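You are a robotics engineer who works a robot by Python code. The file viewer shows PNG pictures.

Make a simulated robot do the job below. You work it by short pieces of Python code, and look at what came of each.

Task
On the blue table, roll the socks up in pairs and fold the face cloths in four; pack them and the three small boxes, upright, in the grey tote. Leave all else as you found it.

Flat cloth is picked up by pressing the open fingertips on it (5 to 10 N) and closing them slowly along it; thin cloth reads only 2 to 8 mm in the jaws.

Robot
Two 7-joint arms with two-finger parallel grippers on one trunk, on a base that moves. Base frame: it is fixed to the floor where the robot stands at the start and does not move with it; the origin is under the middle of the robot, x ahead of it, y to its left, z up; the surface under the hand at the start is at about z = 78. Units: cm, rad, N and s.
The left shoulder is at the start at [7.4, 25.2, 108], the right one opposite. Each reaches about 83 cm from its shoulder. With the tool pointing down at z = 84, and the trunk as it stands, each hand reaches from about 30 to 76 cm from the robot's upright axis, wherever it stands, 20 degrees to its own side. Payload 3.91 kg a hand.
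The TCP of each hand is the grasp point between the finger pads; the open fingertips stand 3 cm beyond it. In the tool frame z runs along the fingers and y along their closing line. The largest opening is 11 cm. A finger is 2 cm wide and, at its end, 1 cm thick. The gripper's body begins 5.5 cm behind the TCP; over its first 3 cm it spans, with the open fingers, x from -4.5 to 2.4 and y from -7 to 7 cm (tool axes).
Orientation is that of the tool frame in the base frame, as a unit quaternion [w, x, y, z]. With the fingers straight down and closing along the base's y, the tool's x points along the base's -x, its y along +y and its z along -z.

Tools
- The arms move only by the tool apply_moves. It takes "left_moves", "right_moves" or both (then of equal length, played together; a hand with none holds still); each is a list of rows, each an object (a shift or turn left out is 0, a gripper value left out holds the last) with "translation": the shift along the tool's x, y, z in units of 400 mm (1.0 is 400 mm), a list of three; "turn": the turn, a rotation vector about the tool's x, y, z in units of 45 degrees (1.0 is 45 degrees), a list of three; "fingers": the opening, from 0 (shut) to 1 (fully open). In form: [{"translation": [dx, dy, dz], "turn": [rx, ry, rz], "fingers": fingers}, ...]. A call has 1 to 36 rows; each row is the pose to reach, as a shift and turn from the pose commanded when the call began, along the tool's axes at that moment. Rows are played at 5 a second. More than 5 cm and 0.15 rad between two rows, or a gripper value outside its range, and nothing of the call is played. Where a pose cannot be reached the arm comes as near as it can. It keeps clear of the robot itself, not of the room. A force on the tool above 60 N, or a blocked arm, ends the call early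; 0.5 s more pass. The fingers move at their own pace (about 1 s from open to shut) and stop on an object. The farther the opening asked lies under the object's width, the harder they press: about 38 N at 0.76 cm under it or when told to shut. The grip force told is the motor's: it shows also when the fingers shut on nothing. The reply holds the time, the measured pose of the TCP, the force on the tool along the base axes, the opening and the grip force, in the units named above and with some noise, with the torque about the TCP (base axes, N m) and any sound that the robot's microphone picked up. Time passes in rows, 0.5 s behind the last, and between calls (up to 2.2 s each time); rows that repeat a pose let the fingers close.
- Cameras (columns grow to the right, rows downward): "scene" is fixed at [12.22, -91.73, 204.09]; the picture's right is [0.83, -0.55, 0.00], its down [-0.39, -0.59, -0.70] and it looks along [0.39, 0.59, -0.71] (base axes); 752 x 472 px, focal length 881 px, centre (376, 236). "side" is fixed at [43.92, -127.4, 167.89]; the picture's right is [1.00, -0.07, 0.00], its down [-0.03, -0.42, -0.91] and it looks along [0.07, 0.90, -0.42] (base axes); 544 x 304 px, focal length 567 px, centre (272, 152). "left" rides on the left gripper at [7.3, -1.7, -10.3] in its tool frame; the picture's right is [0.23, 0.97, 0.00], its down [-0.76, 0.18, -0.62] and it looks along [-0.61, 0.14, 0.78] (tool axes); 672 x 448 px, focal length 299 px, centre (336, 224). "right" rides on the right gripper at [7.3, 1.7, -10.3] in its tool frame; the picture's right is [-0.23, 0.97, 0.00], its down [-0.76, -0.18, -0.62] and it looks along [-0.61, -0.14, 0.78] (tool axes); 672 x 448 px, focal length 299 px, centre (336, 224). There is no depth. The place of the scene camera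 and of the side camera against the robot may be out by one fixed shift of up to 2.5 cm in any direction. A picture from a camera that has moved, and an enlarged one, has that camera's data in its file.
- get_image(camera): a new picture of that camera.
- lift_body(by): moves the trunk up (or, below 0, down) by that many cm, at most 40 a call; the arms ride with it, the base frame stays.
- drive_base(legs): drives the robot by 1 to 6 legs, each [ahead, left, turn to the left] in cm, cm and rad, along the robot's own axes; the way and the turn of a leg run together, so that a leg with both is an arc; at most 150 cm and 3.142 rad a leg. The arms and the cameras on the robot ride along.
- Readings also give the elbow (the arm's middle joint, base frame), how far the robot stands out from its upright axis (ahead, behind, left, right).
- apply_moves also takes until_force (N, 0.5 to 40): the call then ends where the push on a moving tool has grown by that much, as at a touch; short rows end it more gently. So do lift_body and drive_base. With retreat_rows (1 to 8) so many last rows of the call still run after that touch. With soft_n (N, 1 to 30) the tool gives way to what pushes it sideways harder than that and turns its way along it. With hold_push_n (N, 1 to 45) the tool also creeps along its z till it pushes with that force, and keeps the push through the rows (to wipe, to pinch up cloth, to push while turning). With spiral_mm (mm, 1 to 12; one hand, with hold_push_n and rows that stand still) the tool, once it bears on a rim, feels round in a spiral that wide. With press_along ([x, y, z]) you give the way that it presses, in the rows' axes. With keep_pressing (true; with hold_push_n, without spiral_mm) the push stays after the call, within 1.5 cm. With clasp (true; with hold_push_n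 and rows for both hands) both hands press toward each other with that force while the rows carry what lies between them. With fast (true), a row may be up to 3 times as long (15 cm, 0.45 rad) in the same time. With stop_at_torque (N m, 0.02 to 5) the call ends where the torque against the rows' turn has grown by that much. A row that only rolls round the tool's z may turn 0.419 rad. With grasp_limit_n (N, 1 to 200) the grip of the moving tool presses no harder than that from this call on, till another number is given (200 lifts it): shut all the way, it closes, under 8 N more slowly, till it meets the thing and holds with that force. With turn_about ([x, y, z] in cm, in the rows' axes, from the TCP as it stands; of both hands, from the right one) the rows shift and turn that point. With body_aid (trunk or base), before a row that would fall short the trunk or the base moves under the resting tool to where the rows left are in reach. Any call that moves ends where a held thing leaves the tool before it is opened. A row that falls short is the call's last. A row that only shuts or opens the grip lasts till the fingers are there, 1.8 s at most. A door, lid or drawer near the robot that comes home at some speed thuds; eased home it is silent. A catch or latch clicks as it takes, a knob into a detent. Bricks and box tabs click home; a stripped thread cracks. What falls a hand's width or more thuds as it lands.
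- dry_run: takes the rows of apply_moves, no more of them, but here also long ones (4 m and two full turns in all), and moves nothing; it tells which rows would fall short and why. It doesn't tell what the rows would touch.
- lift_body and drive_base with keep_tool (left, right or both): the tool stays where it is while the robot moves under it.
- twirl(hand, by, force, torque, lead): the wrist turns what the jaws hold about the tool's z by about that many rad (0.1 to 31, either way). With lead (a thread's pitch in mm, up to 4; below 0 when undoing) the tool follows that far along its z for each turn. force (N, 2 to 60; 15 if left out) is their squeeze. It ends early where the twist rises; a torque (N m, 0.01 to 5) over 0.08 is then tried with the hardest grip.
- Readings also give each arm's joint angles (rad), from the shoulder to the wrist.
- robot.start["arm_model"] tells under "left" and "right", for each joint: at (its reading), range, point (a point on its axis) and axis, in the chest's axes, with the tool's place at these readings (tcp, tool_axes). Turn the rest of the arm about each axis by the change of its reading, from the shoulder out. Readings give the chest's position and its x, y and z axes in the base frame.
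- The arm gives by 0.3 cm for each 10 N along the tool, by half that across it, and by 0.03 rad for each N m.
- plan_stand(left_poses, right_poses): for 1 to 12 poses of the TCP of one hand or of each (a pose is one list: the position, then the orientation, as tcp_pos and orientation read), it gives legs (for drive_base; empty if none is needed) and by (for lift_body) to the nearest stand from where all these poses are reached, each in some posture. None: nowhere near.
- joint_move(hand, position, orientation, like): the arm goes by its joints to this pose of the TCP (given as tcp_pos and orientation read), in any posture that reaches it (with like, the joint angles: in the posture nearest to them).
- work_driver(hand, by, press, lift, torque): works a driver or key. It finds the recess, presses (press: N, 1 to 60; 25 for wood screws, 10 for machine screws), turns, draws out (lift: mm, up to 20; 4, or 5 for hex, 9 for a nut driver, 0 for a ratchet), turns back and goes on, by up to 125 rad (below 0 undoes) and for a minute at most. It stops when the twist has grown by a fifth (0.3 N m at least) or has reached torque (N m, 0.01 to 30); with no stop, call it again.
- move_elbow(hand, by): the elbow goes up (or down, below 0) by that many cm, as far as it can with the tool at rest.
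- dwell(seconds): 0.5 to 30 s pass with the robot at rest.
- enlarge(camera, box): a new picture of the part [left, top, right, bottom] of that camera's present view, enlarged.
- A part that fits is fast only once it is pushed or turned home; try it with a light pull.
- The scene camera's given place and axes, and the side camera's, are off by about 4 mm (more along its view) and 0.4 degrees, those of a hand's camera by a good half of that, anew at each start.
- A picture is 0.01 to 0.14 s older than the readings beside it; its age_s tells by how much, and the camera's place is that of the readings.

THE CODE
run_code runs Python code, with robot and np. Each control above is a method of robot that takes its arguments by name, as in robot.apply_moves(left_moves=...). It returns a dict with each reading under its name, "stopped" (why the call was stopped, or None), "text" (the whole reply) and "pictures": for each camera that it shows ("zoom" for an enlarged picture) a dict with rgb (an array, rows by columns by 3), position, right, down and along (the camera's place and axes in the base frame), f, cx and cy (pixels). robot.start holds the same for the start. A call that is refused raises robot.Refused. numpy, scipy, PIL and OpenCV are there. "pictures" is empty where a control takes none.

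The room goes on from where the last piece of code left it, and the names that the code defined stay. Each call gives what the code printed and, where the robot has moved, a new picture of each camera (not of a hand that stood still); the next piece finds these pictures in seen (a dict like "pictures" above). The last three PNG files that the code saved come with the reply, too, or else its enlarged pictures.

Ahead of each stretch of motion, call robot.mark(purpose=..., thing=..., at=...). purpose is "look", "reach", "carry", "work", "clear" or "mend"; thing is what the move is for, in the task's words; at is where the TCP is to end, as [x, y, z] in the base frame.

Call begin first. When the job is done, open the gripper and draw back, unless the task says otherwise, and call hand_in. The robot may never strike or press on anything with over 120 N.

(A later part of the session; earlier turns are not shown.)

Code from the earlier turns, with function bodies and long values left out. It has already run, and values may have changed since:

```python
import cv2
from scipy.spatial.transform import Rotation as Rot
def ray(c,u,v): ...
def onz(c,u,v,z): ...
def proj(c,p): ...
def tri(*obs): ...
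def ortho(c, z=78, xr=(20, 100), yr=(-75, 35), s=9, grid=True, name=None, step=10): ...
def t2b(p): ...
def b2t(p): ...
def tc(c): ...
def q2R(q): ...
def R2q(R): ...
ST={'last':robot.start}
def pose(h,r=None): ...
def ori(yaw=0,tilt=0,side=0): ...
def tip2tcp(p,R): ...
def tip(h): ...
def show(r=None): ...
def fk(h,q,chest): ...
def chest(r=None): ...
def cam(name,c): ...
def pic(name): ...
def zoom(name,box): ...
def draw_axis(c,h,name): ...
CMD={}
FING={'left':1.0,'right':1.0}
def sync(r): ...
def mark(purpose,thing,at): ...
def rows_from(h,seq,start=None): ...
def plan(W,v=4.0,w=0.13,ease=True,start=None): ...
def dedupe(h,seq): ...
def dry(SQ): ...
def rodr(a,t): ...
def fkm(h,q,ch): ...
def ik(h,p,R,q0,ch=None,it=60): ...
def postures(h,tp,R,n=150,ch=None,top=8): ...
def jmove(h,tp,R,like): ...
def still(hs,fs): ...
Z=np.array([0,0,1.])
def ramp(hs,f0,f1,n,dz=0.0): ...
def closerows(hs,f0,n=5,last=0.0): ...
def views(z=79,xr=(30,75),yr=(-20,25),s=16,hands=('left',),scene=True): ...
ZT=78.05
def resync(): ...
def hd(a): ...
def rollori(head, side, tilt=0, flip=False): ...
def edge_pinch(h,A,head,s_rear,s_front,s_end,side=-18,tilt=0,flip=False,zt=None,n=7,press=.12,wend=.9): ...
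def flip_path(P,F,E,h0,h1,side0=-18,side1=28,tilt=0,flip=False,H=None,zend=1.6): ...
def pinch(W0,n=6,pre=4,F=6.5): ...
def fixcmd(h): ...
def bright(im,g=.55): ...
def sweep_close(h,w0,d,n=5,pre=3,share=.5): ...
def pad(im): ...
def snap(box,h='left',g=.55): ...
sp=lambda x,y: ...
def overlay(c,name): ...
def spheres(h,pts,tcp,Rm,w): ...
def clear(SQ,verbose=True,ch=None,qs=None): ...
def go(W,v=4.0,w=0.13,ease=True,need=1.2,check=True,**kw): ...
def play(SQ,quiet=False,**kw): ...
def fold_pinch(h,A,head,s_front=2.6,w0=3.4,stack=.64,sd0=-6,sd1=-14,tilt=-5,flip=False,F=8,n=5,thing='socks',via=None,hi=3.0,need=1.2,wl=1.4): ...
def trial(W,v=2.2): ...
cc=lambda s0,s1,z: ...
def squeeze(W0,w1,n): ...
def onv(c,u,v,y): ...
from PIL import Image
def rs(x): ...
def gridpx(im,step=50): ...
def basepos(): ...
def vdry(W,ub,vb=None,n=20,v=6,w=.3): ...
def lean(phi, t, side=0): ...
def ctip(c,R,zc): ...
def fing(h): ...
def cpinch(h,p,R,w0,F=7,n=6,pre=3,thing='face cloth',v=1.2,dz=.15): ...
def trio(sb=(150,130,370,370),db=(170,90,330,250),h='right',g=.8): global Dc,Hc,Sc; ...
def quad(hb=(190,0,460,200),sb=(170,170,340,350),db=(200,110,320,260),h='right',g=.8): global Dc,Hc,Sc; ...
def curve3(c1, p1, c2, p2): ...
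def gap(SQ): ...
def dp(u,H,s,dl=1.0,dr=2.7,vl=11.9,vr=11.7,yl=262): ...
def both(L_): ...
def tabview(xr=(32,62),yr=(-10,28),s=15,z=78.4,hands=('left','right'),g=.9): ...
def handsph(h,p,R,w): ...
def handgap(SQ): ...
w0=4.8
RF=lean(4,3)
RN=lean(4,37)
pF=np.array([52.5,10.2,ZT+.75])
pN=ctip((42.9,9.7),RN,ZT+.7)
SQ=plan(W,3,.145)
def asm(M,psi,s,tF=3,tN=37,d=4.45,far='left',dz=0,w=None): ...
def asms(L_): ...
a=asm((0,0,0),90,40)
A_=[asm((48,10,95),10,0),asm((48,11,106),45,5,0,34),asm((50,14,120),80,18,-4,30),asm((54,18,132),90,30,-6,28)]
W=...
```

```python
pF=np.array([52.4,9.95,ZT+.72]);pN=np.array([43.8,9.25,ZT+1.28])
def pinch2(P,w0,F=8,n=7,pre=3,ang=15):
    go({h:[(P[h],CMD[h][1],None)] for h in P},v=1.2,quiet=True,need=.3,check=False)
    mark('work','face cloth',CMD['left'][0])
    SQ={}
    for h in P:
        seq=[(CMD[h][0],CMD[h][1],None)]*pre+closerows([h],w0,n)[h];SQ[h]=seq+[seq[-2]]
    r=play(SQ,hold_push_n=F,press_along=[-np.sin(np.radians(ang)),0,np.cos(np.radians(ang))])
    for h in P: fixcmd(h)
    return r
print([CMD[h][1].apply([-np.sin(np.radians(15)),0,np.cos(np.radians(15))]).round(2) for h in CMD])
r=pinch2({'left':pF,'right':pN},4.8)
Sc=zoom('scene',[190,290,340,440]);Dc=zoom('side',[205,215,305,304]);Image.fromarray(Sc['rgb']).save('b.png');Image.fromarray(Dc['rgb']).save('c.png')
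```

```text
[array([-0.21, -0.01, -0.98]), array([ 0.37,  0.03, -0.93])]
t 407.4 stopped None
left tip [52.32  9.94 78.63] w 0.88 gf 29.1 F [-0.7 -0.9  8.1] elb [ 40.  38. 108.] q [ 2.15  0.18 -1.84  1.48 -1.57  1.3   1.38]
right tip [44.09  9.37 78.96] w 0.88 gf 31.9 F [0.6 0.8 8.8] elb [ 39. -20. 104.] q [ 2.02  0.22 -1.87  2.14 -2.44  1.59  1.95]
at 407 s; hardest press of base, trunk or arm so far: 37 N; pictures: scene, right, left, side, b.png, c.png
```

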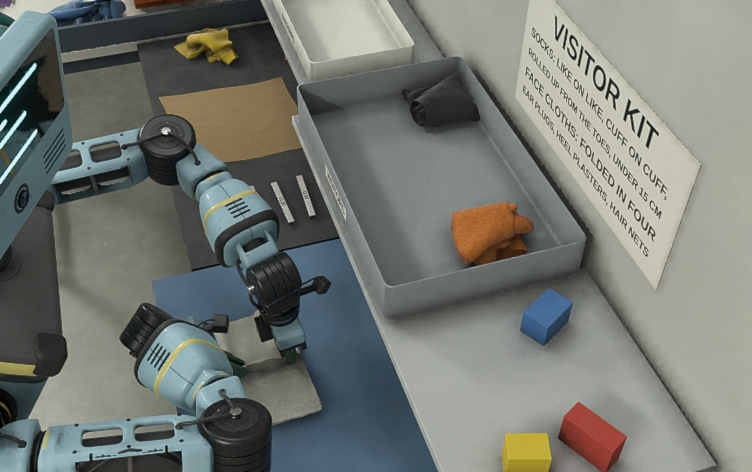

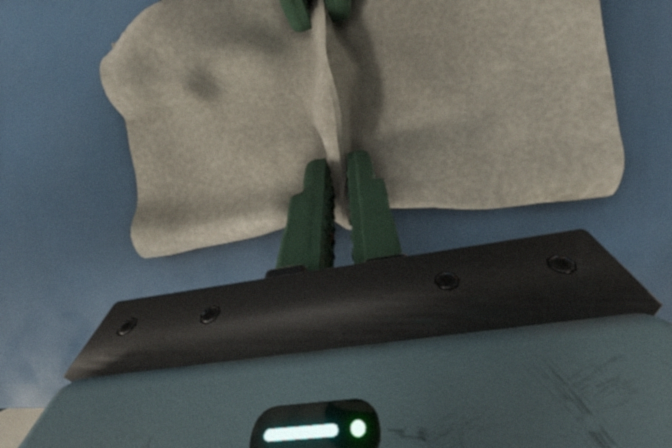

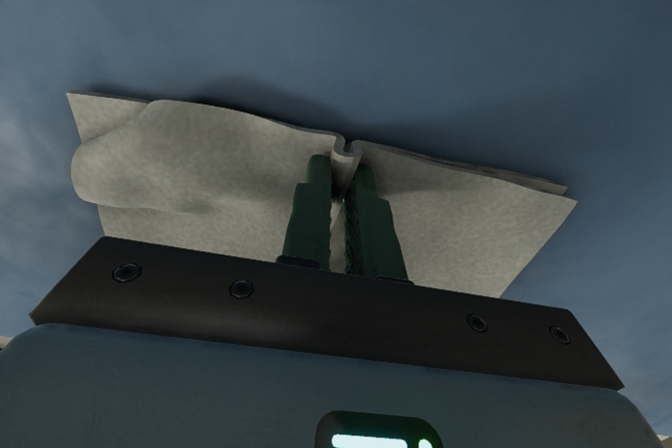

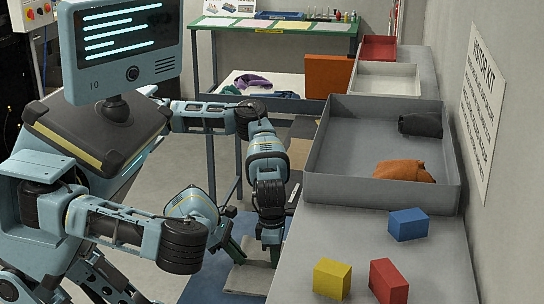

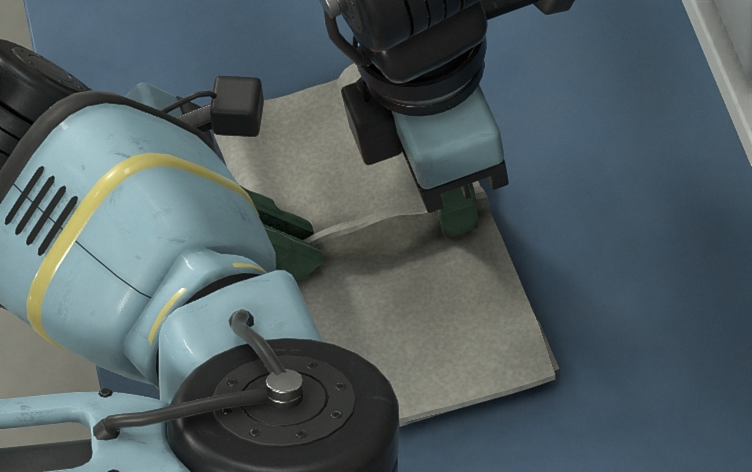

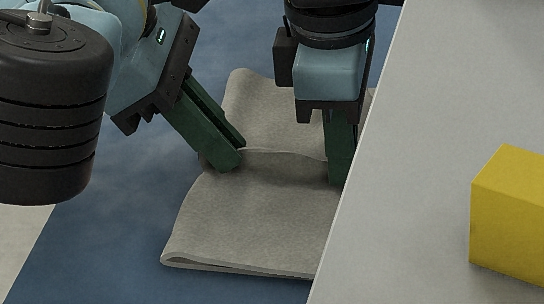

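```python
d_=4.15
def A(M,psi,s,tF,tN): return asm(M,psi,s,tF,tN,d=d_,dz=.12)
W=asms([A((48.2,9.65,84),4,0,3,37),A((48,10,95),8,0,1,35),A((48,11,106),42,3,-2,32),A((48.5,14,118),75,12,-5,29)])
SQ=plan(W,3,.13);clear(SQ);print(handgap(SQ),gap(SQ))
mark('work','face cloth',tip2tcp(*W['left'][-1][:2]))
go(W,v=3)
Sc=zoom('scene',[150,150,330,330]);Dc=zoom('side',[190,90,320,220]);Image.fromarray(Sc['rgb']).save('b.png');Image.fromarray(Dc['rgb']).save('c.png')
```

```text
clearance (-0.0, 'left', 6, 'cam', 'shelf', [59.0, 15.0, 111.0]) end q [ 2.8   0.43 -1.58  1.44 -1.07  1.7   2.4 ]
  clearance (6.4, 'right', 0, 'body', 'table', [35.0, 11.0, 84.0]) end q [ 2.5   0.37 -1.14  1.65 -1.38  1.59  0.04]
[2.9 2.9 2.9 2.9 2.9 2.8 2.6 2.5 2.5 2.6 2.7 2.7 2.7 2.6 2.6 2.6] [8.3 8.3 8.3 8.3 8.3 8.3 8.2 8.1 8.1 8.2 8.3 8.4 8.3 8.3 8.3 8.3]
  clearance (-0.0, 'left', 6, 'cam', 'shelf', [59.0, 15.0, 111.0]) end q [ 2.8   0.43 -1.58  1.44 -1.07  1.7   2.4 ]
  clearance (6.4, 'right', 0, 'body', 'table', [35.0, 11.0, 84.0]) end q [ 2.5   0.37 -1.14  1.65 -1.38  1.59  0.04]
Traceback (most recent call last):
  File "code138", line 6, in <module>
    go(W,v=3)
    ~~^^^^^^^
  File "code46", line 32, in go
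    if c<need: clear(SQ);raise RuntimeError('too close')
                         ^^^^^^^^^^^^^^^^^^^^^^^^^^^^^^^
RuntimeError: too close
at 407 s; hardest press of base, trunk or arm so far: 37 N; pictures: none, as the robot has not moved
```

```python
W=asms([A((47.6,9.65,83.5),4,0,3,37),A((45.3,10.5,93),12,0,2,36),A((45,12,105),45,3,-2,32),A((47,14,118),76,12,-5,29)])
SQ=plan(W,3,.13);clear(SQ);print(handgap(SQ),gap(SQ))
mark('work','face cloth',tip2tcp(*W['left'][-1][:2]))
go(W,v=3,need=2)
Sc=zoom('scene',[150,150,330,330]);Dc=zoom('side',[190,90,320,220]);Image.fromarray(Sc['rgb']).save('b.png');Image.fromarray(Dc['rgb']).save('c.png')
```

```text
clearance (3.5, 'left', 5, 'cam', 'shelf', [56.0, 15.0, 107.0]) end q [ 2.81  0.45 -1.56  1.51 -1.05  1.7   2.46]
  clearance (6.3, 'right', 0, 'body', 'table', [35.0, 11.0, 84.0]) end q [ 2.51  0.38 -1.13  1.69 -1.36  1.59  0.07]
[2.9 2.9 2.9 3.  3.  2.8 2.5 2.4 2.5 2.6 2.8 2.8 2.8 2.7 2.6 2.6] [8.3 8.3 8.4 8.4 8.4 8.2 8.  7.8 7.9 8.2 8.4 8.5 8.5 8.4 8.3 8.3]
t 411.3 stopped None
left tip [ 48.    18.04 117.76] w 0.77 gf 24.3 F [-0.7  0.  -0.1] elb [ 31.  46. 128.] q [ 2.81  0.45 -1.57  1.51 -1.06  1.7   2.47]
right tip [ 45.89   9.93 118.  ] w 0.7 gf 24.8 F [-0.2 -0.1  0. ] elb [ 36. -26. 121.] q [ 2.49  0.38 -1.11  1.7  -1.37  1.6   0.08]
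at 413 s; hardest press of base, trunk or arm so far: 37 N; pictures: scene, right, left, side, b.png, c.png
```

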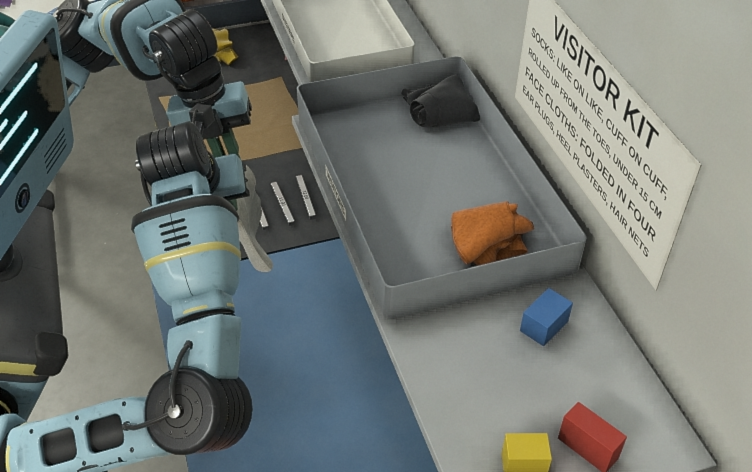

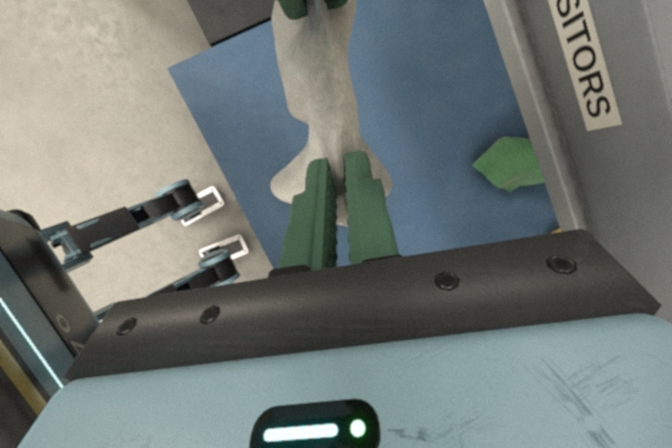

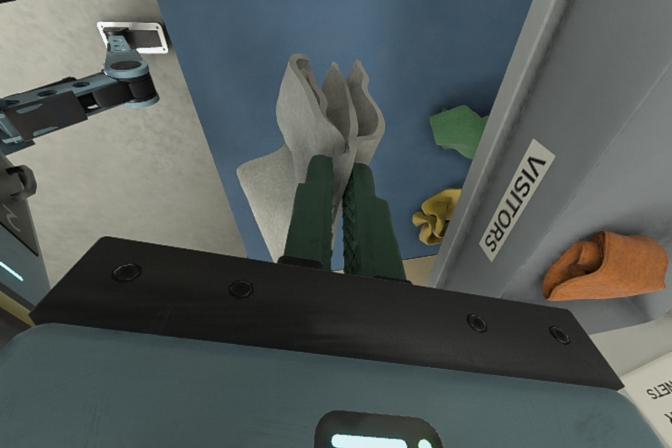

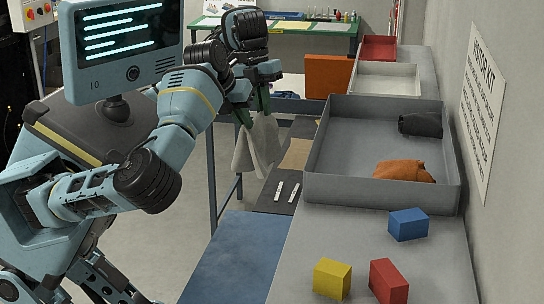

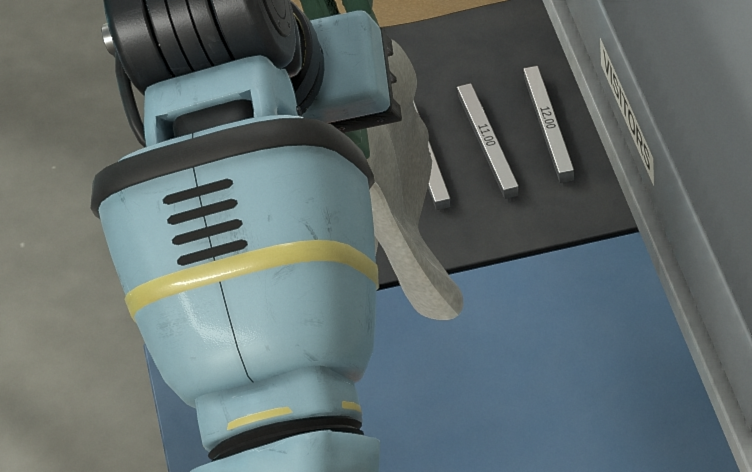

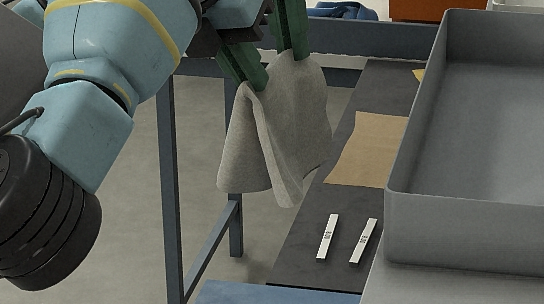

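```python
L=zoom('left',[215,40,425,280]);Rr=zoom('right',[240,0,430,240]);Dc=zoom('side',[215,95,305,190]);Sc=zoom('scene',[220,150,300,280])
Image.fromarray(np.hstack([gridpx(L['rgb']),gridpx(Rr['rgb'])])).save('a.png');Image.fromarray(gridpx(Sc['rgb'])).save('b.png');Image.fromarray(cv2.resize(gridpx(Dc['rgb']),(1088,608))).save('c.png')
```

```text
at 413 s; hardest press of base, trunk or arm so far: 37 N; pictures: a.png, b.png, c.png
```

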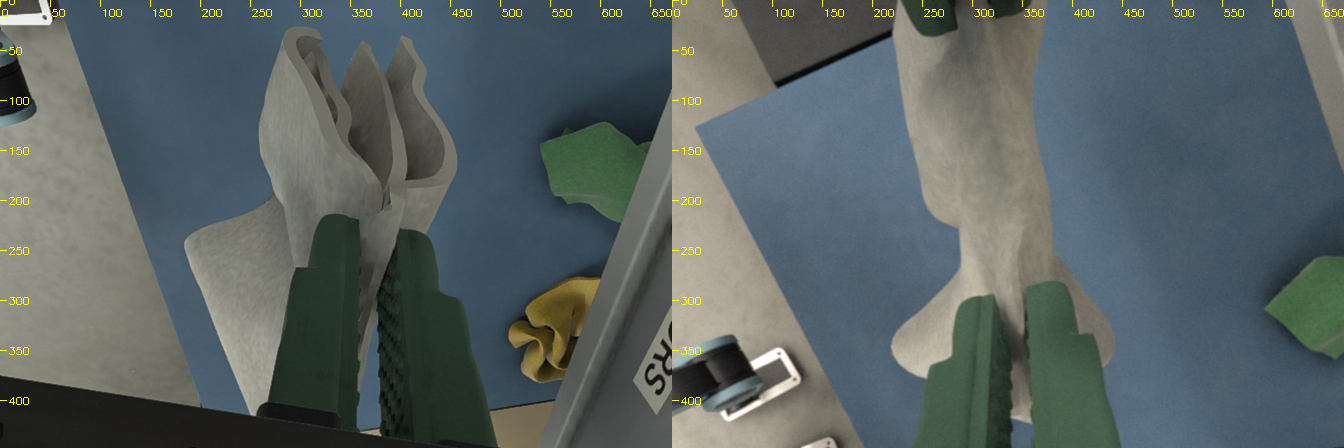

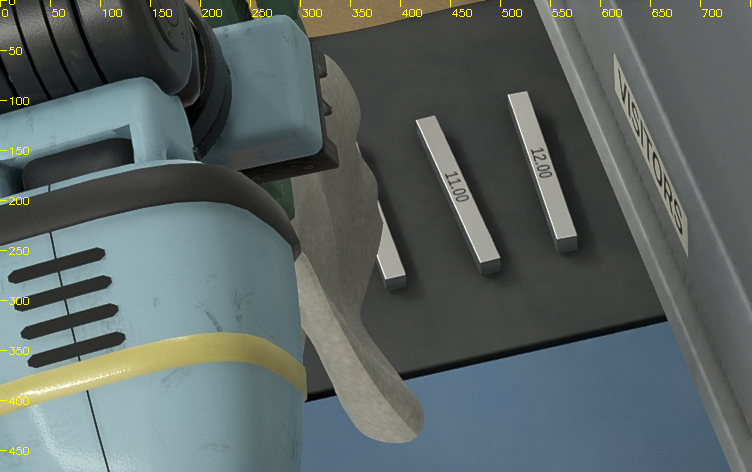

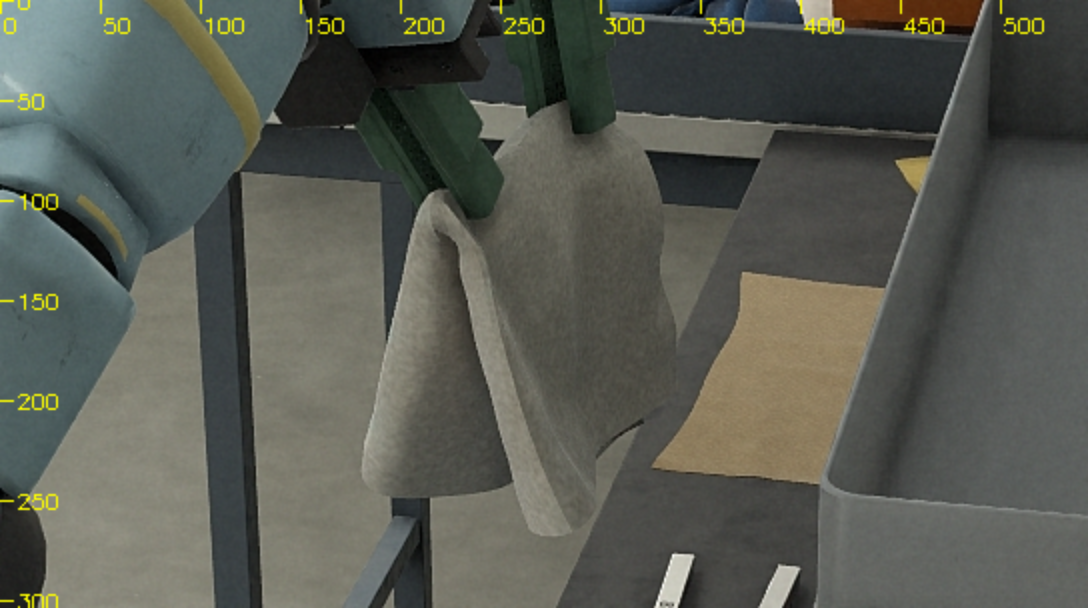

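```python
W=asms([A((48.5,13,126),85,22,-6,28),A((50,12,133),90,32,-7,27)])
SQ=plan(W,3,.13);clear(SQ);print(handgap(SQ),gap(SQ));dry(SQ)
B_=[A((62.5,12,133),90,32,-7,27),A((74,11.5,131),90,42,-7,27),A((81,11.5,126),90,45,-7,27),A((74,11.5,121.5),90,40,-7,27),A((68,11.5,118),90,35,-7,27)]
print(vdry(asms(B_),11.5))
```

```text
clearance (13.4, 'left', 0, 'body', 'toteF', [54.0, 20.0, 129.0]) end q [ 2.97  0.28 -1.41  1.2  -1.32  1.79  2.56]
  clearance (14.7, 'right', 0, 'body', 'toteF', [50.0, 3.0, 127.0]) end q [ 2.72  0.28 -1.04  1.27 -1.44  1.7  -0.52]
[2.6 2.6 2.6 2.5 2.5 2.5 2.5] [8.3 8.3 8.3 8.3 8.3 8.3 8.3]
7 rows: every row is in reach
(10, 'every row is in reach')
at 413 s; hardest press of base, trunk or arm so far: 37 N; pictures: scene, side
```

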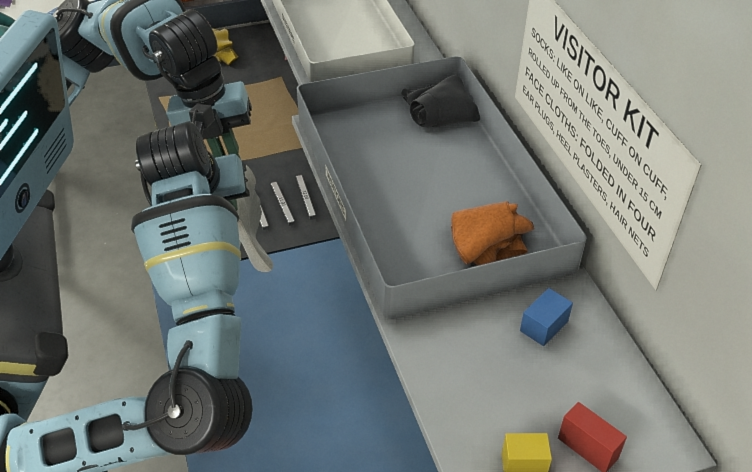

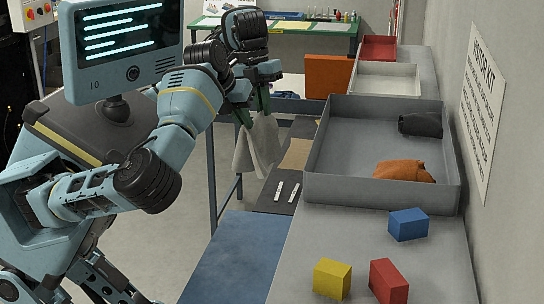

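```python
mark('carry','face cloth',tip2tcp(*A((80,11.5,127),90,45,-7,27)['left'][:2]))
go(W,v=3)
r=robot.drive_base(legs=[[12,0,0]]);sync(r);print(basepos(),r['stopped'],tip('left'),tip('right'))
W=asms([A((73,11.5,131.5),90,41,-7,27),A((80,11.5,127),90,45,-7,27)])
SQ=plan(W,2.4,.13);clear(SQ);print(handgap(SQ),gap(SQ))
go(W,v=2.4)
def totev(sb=(330,90,520,260),db=(330,60,460,190)):
    global Sc,Dc
    Sc=zoom('scene',list(sb));Dc=zoom('side',list(db));Image.fromarray(gridpx(Sc['rgb'])).save('b.png');Image.fromarray(cv2.resize(gridpx(Dc['rgb']),(1088,608))).save('c.png')
totev()
```

```text
t 414.7 stopped None
left tip [ 49.99  16.11 132.68] w 0.73 gf 23.8 F [-1.1 -0.4 -0.2] elb [ 28.  41. 133.] q [ 2.97  0.28 -1.42  1.2  -1.31  1.79  2.56]
right tip [ 49.91   7.71 132.9 ] w 0.66 gf 24.2 F [ 0.1 -0.3 -0.1] elb [ 33. -23. 127.] q [ 2.71  0.29 -1.03  1.29 -1.44  1.7  -0.51]
(array([11.44013825,  9.4832187 ]), np.float64(-0.5865929407415429)) None [ 62.06873393  15.99732622 132.69388079] [ 61.99610204   7.68088902 132.94002933]
  clearance (10.9, 'left', 9, 'body', 'toteF', [69.0, 19.0, 128.0]) end q [ 2.76  0.19 -1.55  0.96 -1.6   1.4   2.34]
  clearance (7.3, 'right', 9, 'fore', 'toteF', [57.0, -14.0, 130.0]) end q [ 2.54  0.2  -1.14  0.97 -1.69  1.35 -0.93]
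[2.5 2.5 2.5 2.5 2.5 2.5 2.5 2.5 2.5 2.5] [8.3 8.3 8.3 8.3 8.3 8.3 8.3 8.3 8.3 8.3]
t 420.7 stopped None
left tip [ 80.05  15.65 126.89] w 0.73 gf 22.7 F [-1.  -0.2 -0.3] elb [ 46.  38. 127.] q [ 2.72  0.18 -1.47  0.96 -1.67  1.44  2.33]
right tip [ 80.03   7.37 127.04] w 0.66 gf 23.0 F [-0.3 -0.2  0. ] elb [ 49. -20. 122.] q [ 2.54  0.2  -1.14  0.98 -1.69  1.34 -0.92]
at 422 s; hardest press of base, trunk or arm so far: 37 N; pictures: scene, right, left, side, b.png, c.png
```

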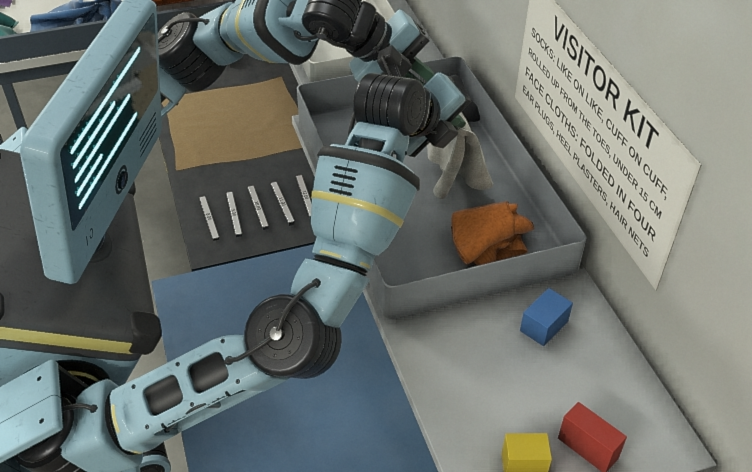

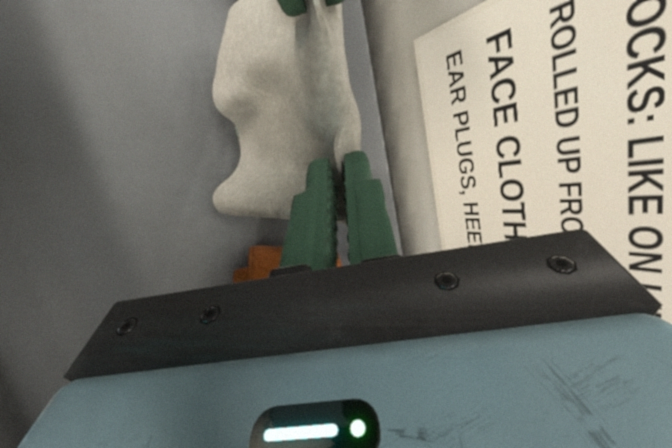

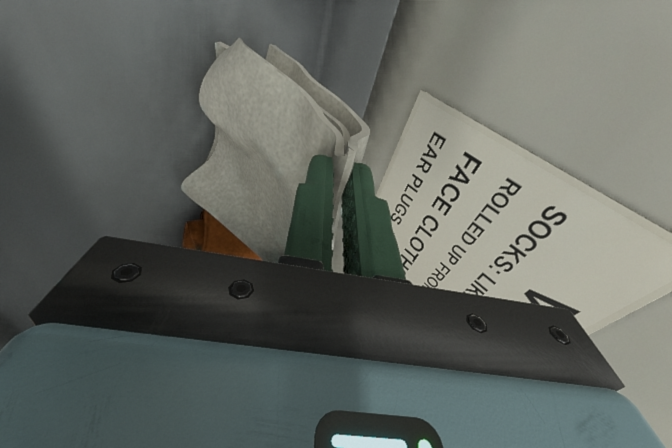

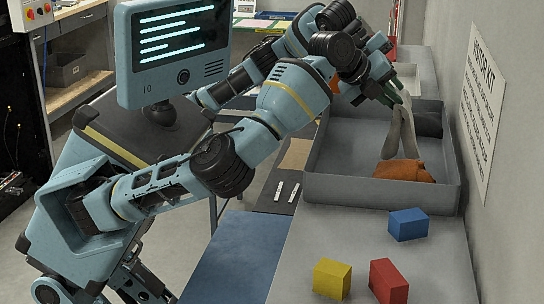

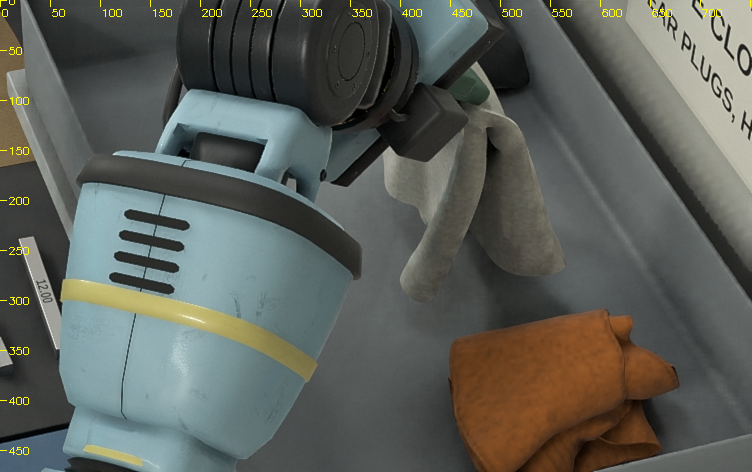

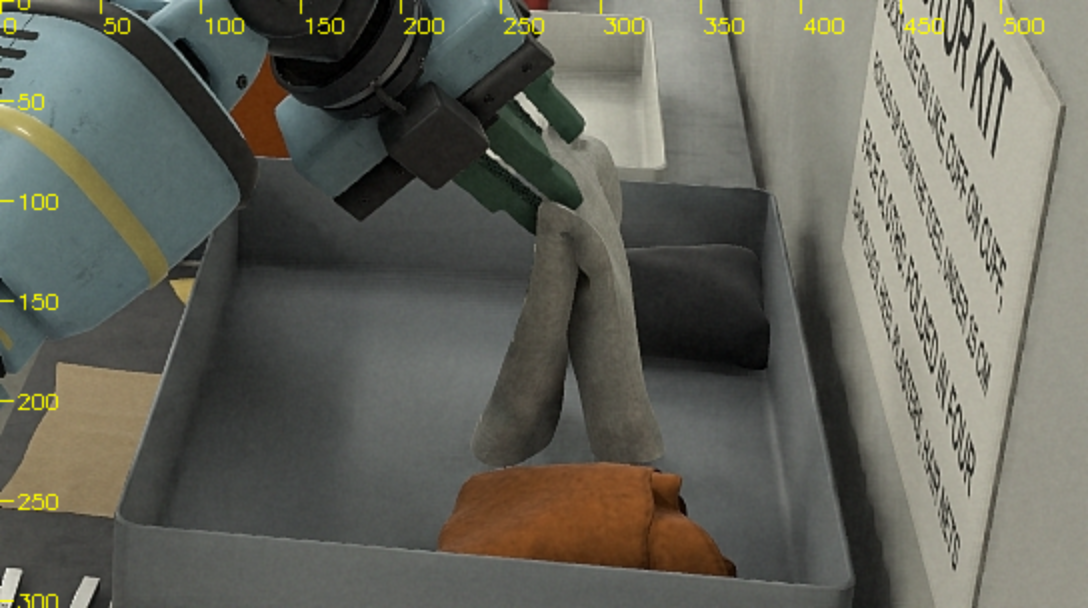

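```python
print(tri((Sc,420,302),(Dc,248,233)),tri((Sc,545,275),(Dc,315,231)))
W=asms([A((79.3,11.5,125.6),90,45,-7,27),A((76,11.5,124.4),90,44,-7,27),A((72.8,11.5,122.3),90,42,-7,27)])
SQ=plan(W,1.4,.13);clear(SQ)
mark('carry','face cloth',tip2tcp(*A((68.3,11.5,118.3),90,38,-7,27)['left'][:2]))
go(W,v=1.4)
totev()
```

```text
(array([ 77.15,   5.97, 114.01]), array([0.04, 0.04])) (array([ 83.2 ,   3.78, 115.98]), array([0.19, 0.19]))
  clearance (4.7, 'left', 7, 'body', 'toteF', [62.0, 19.0, 124.0]) end q [ 2.71  0.36 -1.47  1.42 -1.65  1.5   2.62]
  clearance (3.8, 'right', 7, 'body', 'toteF', [63.0, 1.0, 123.0]) end q [ 2.47  0.38 -1.15  1.45 -1.69  1.39 -0.62]
t 423.6 stopped None
left tip [ 72.78  15.61 122.21] w 0.73 gf 22.6 F [-1.  -0.2 -0.4] elb [ 46.  43. 125.] q [ 2.68  0.36 -1.41  1.43 -1.68  1.53  2.62]
right tip [ 72.87   7.33 122.35] w 0.66 gf 23.6 F [ 0.  -0.1 -0.1] elb [ 48. -26. 120.] q [ 2.46  0.38 -1.15  1.45 -1.7   1.39 -0.61]
at 424 s; hardest press of base, trunk or arm so far: 37 N; pictures: scene, right, left, side, b.png, c.png
```

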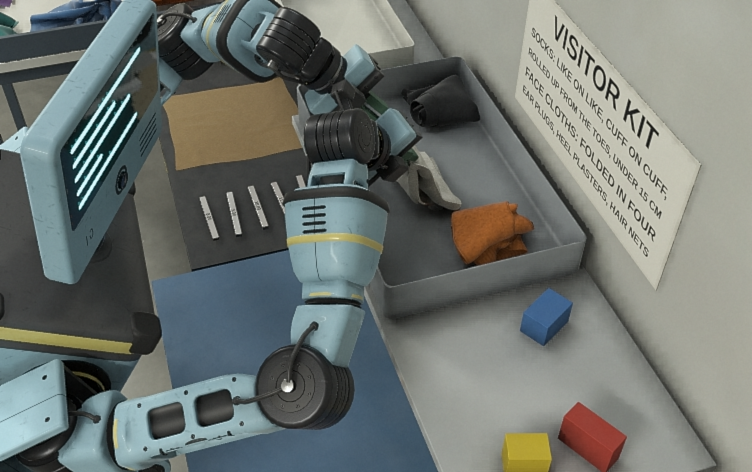

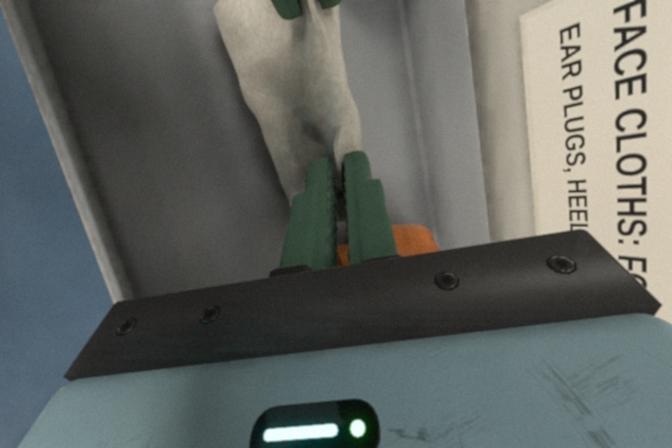

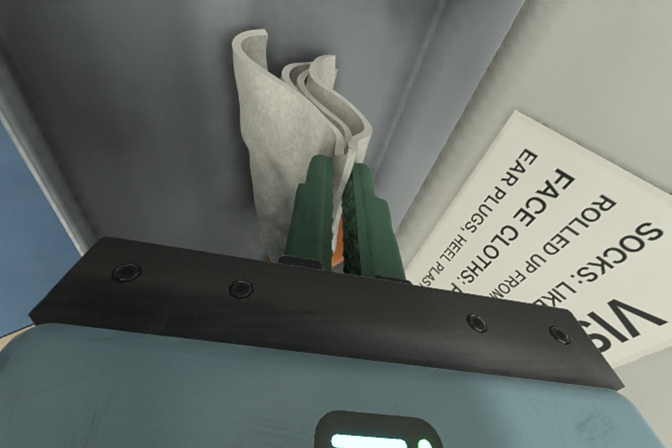

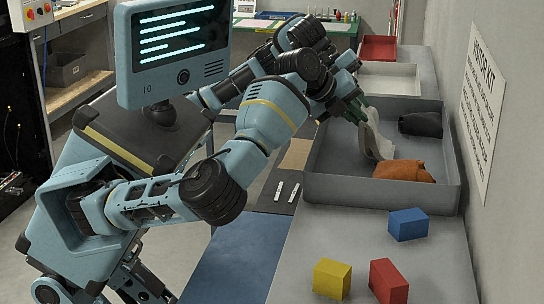

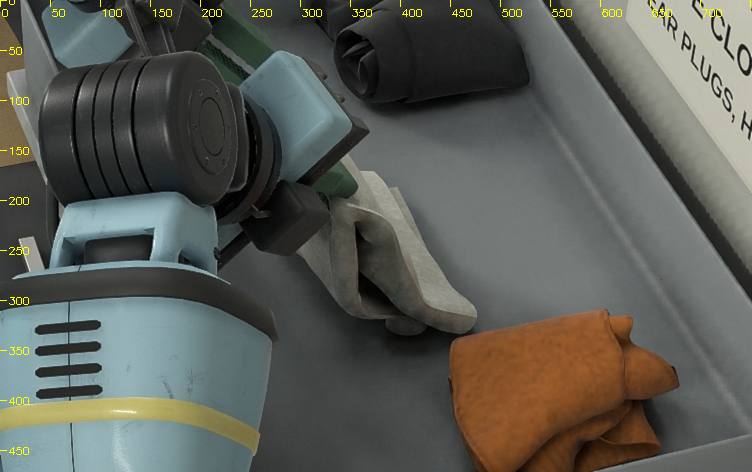

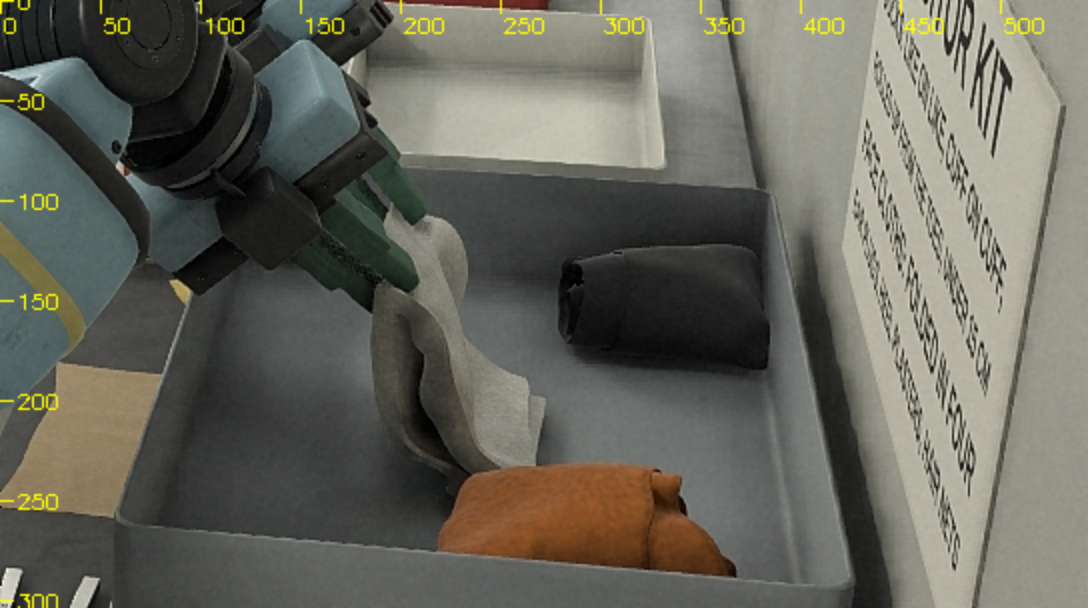

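```python
W=asms([A((70,11.5,120),90,40,-7,27),A((68.2,11.5,117.8),90,36,-9,25)])
SQ=plan(W,1.4,.13);clear(SQ)
go(W,v=1.4,need=.8)
totev(sb=(350,140,480,240),db=(330,100,430,180))
```

```text
clearance (4.0, 'left', 2, 'body', 'toteF', [60.0, 19.0, 122.0]) end q [ 2.64  0.44 -1.4   1.63 -1.61  1.56  2.75]
  clearance (2.3, 'right', 5, 'body', 'toteF', [63.0, -0.0, 121.0]) end q [ 2.43  0.43 -1.16  1.64 -1.65  1.46 -0.45]
t 425.2 stopped None
left tip [ 68.19  15.61 117.7 ] w 0.73 gf 23.2 F [-1.  -0.4  0. ] elb [ 46.  46. 123.] q [ 2.63  0.44 -1.39  1.63 -1.61  1.57  2.75]
right tip [ 68.24   7.4  117.89] w 0.66 gf 23.5 F [-0.1 -0.   0.1] elb [ 48. -27. 119.] q [ 2.43  0.43 -1.16  1.64 -1.66  1.46 -0.44]
at 425 s; hardest press of base, trunk or arm so far: 37 N; pictures: scene, right, left, side, b.png, c.png
```

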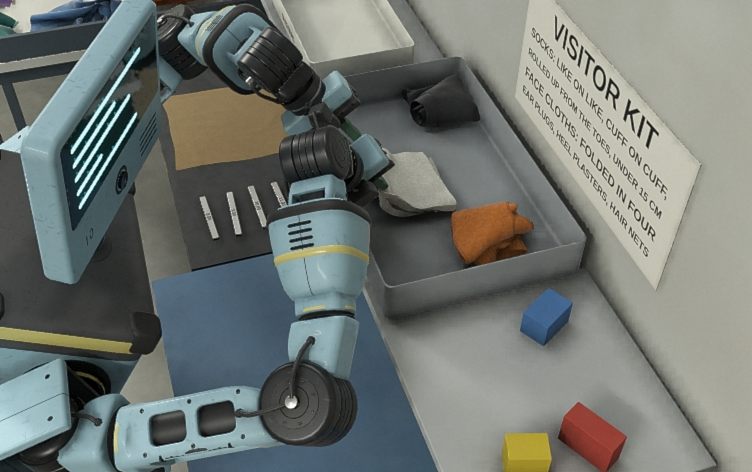

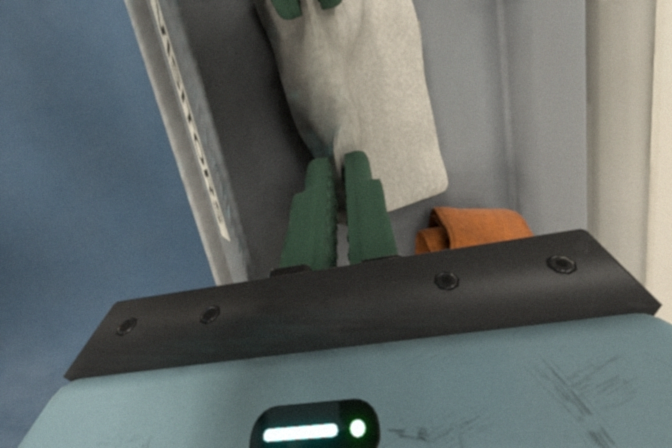

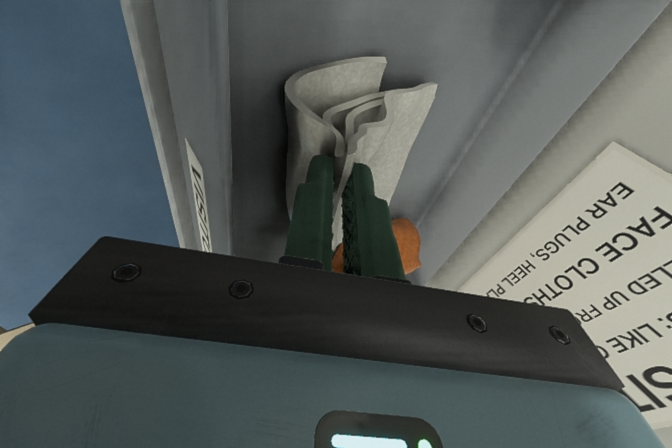

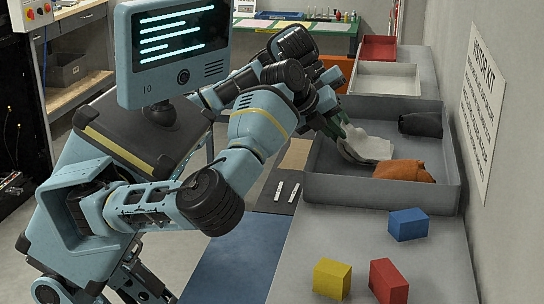

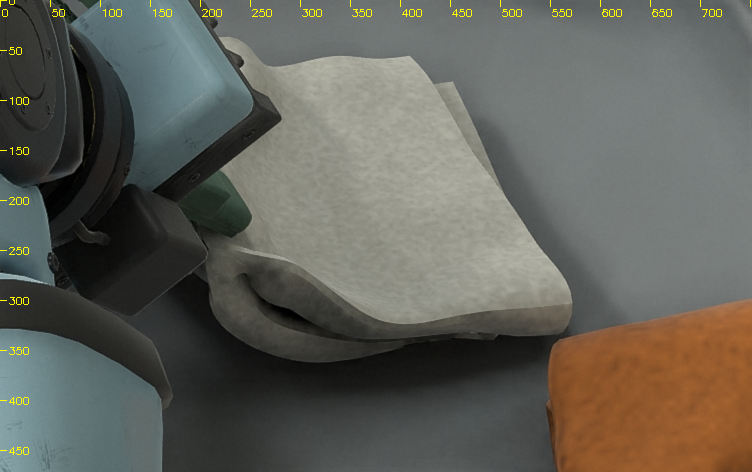

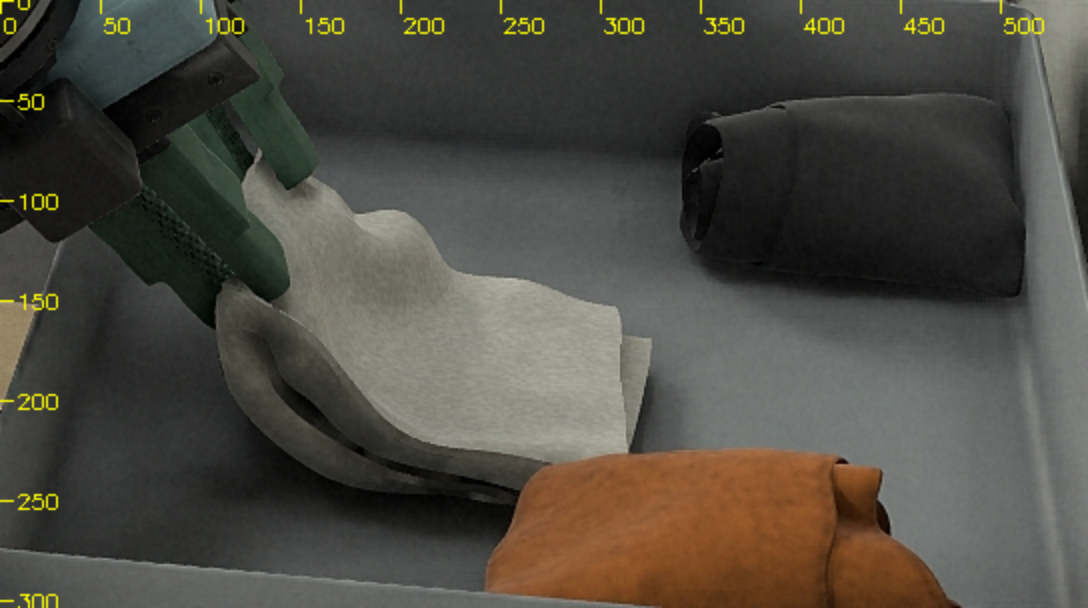

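```python
W=asms([A((72,12,123),90,46,-9,25),A((79,12.3,127.5),90,64,-9,25),A((83.5,12.5,126.5),90,78,-9,25)])
W2=asms([A((83,12.5,124.3),90,78,-9,25),A((80.5,12.5,122),90,72,-9,25),A((78,12.5,119.5),90,60,-9,25)])
SQ=plan({h:W[h]+W2[h] for h in W},2.4,.13);clear(SQ);dry(SQ);print(handgap(SQ))
```

```text
clearance (1.6, 'left', 12, 'body', 'toteF', [65.0, 21.0, 119.0]) end q [ 2.57  0.47 -1.49  1.63 -2.05  1.27  2.74]
  clearance (-0.3, 'right', 9, 'fore', 'toteF', [59.0, -10.0, 124.0]) end q [ 2.37  0.41 -1.24  1.57 -2.05  1.15 -0.57]
13 rows: every row is in reach
[2.4 2.4 2.4 2.4 2.4 2.4 2.4 2.4 2.4 2.4 2.4 2.4 2.4]
at 425 s; hardest press of base, trunk or arm so far: 37 N; pictures: scene, side
```

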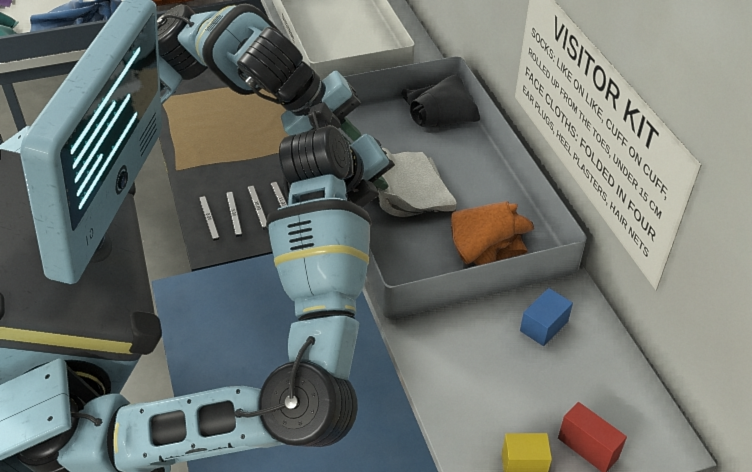

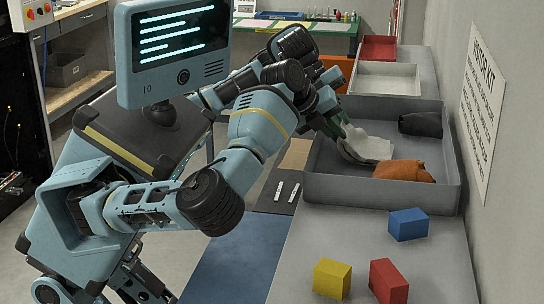

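```python
W=asms([A((72,12,123),90,46,-9,25),A((79,12.3,127.5),90,62,-9,25),A((83,12.5,126.5),90,72,-9,25)])
W2=asms([A((82.6,12.5,124.5),90,71,-9,25),A((80.5,12.5,122.2),90,65,-9,25),A((78,12.5,119.5),90,54,-9,25)])
SQ=plan({h:W[h]+W2[h] for h in W},2.4,.13);clear(SQ)
for k in range(len(SQ['right'])):
    print(k,clear({'right':SQ['right'][:k+1]},verbose=False))
```

```text
clearance (2.3, 'left', 12, 'body', 'toteF', [65.0, 21.0, 120.0]) end q [ 2.58  0.44 -1.47  1.53 -1.93  1.31  2.66]
  clearance (1.1, 'right', 9, 'fore', 'toteF', [58.0, -13.0, 125.0]) end q [ 2.39  0.37 -1.23  1.48 -1.94  1.2  -0.62]
0 3.2
1 3.1
2 3.1
3 3.1
4 3.1
5 3.1
6 3.1
7 3.1
8 1.7
9 1.1
10 1.1
11 1.1
12 1.1
at 425 s; hardest press of base, trunk or arm so far: 37 N; pictures: none, as the robot has not moved
```

```python
mark('mend','face cloth',tip2tcp(*A((78,12.5,119.5),90,54,-9,25)['left'][:2]))
go(W,v=2.4)
SQ=plan(W2,1.4,.13);clear(SQ)
totev(sb=(380,90,540,230),db=(350,80,460,180))
```

```text
t 427.6 stopped None
left tip [ 83.01  16.64 126.41] w 0.7 gf 22.1 F [-1.1 -0.4 -1.4] elb [ 47.  45. 122.] q [ 2.59  0.4  -1.48  1.43 -2.2   1.12  2.65]
right tip [ 83.05   8.32 126.58] w 0.59 gf 22.0 F [-0.   0.1 -0.3] elb [ 49. -24. 118.] q [ 2.42  0.33 -1.23  1.34 -2.13  0.99 -0.74]
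  clearance (2.3, 'left', 6, 'body', 'toteF', [65.0, 21.0, 120.0]) end q [ 2.57  0.44 -1.46  1.54 -1.94  1.32  2.66]
  clearance (1.1, 'right', 1, 'fore', 'toteR', [58.0, -12.0, 125.0]) end q [ 2.38  0.37 -1.22  1.48 -1.94  1.21 -0.62]
at 429 s; hardest press of base, trunk or arm so far: 37 N; pictures: scene, right, left, side, b.png, c.png
```

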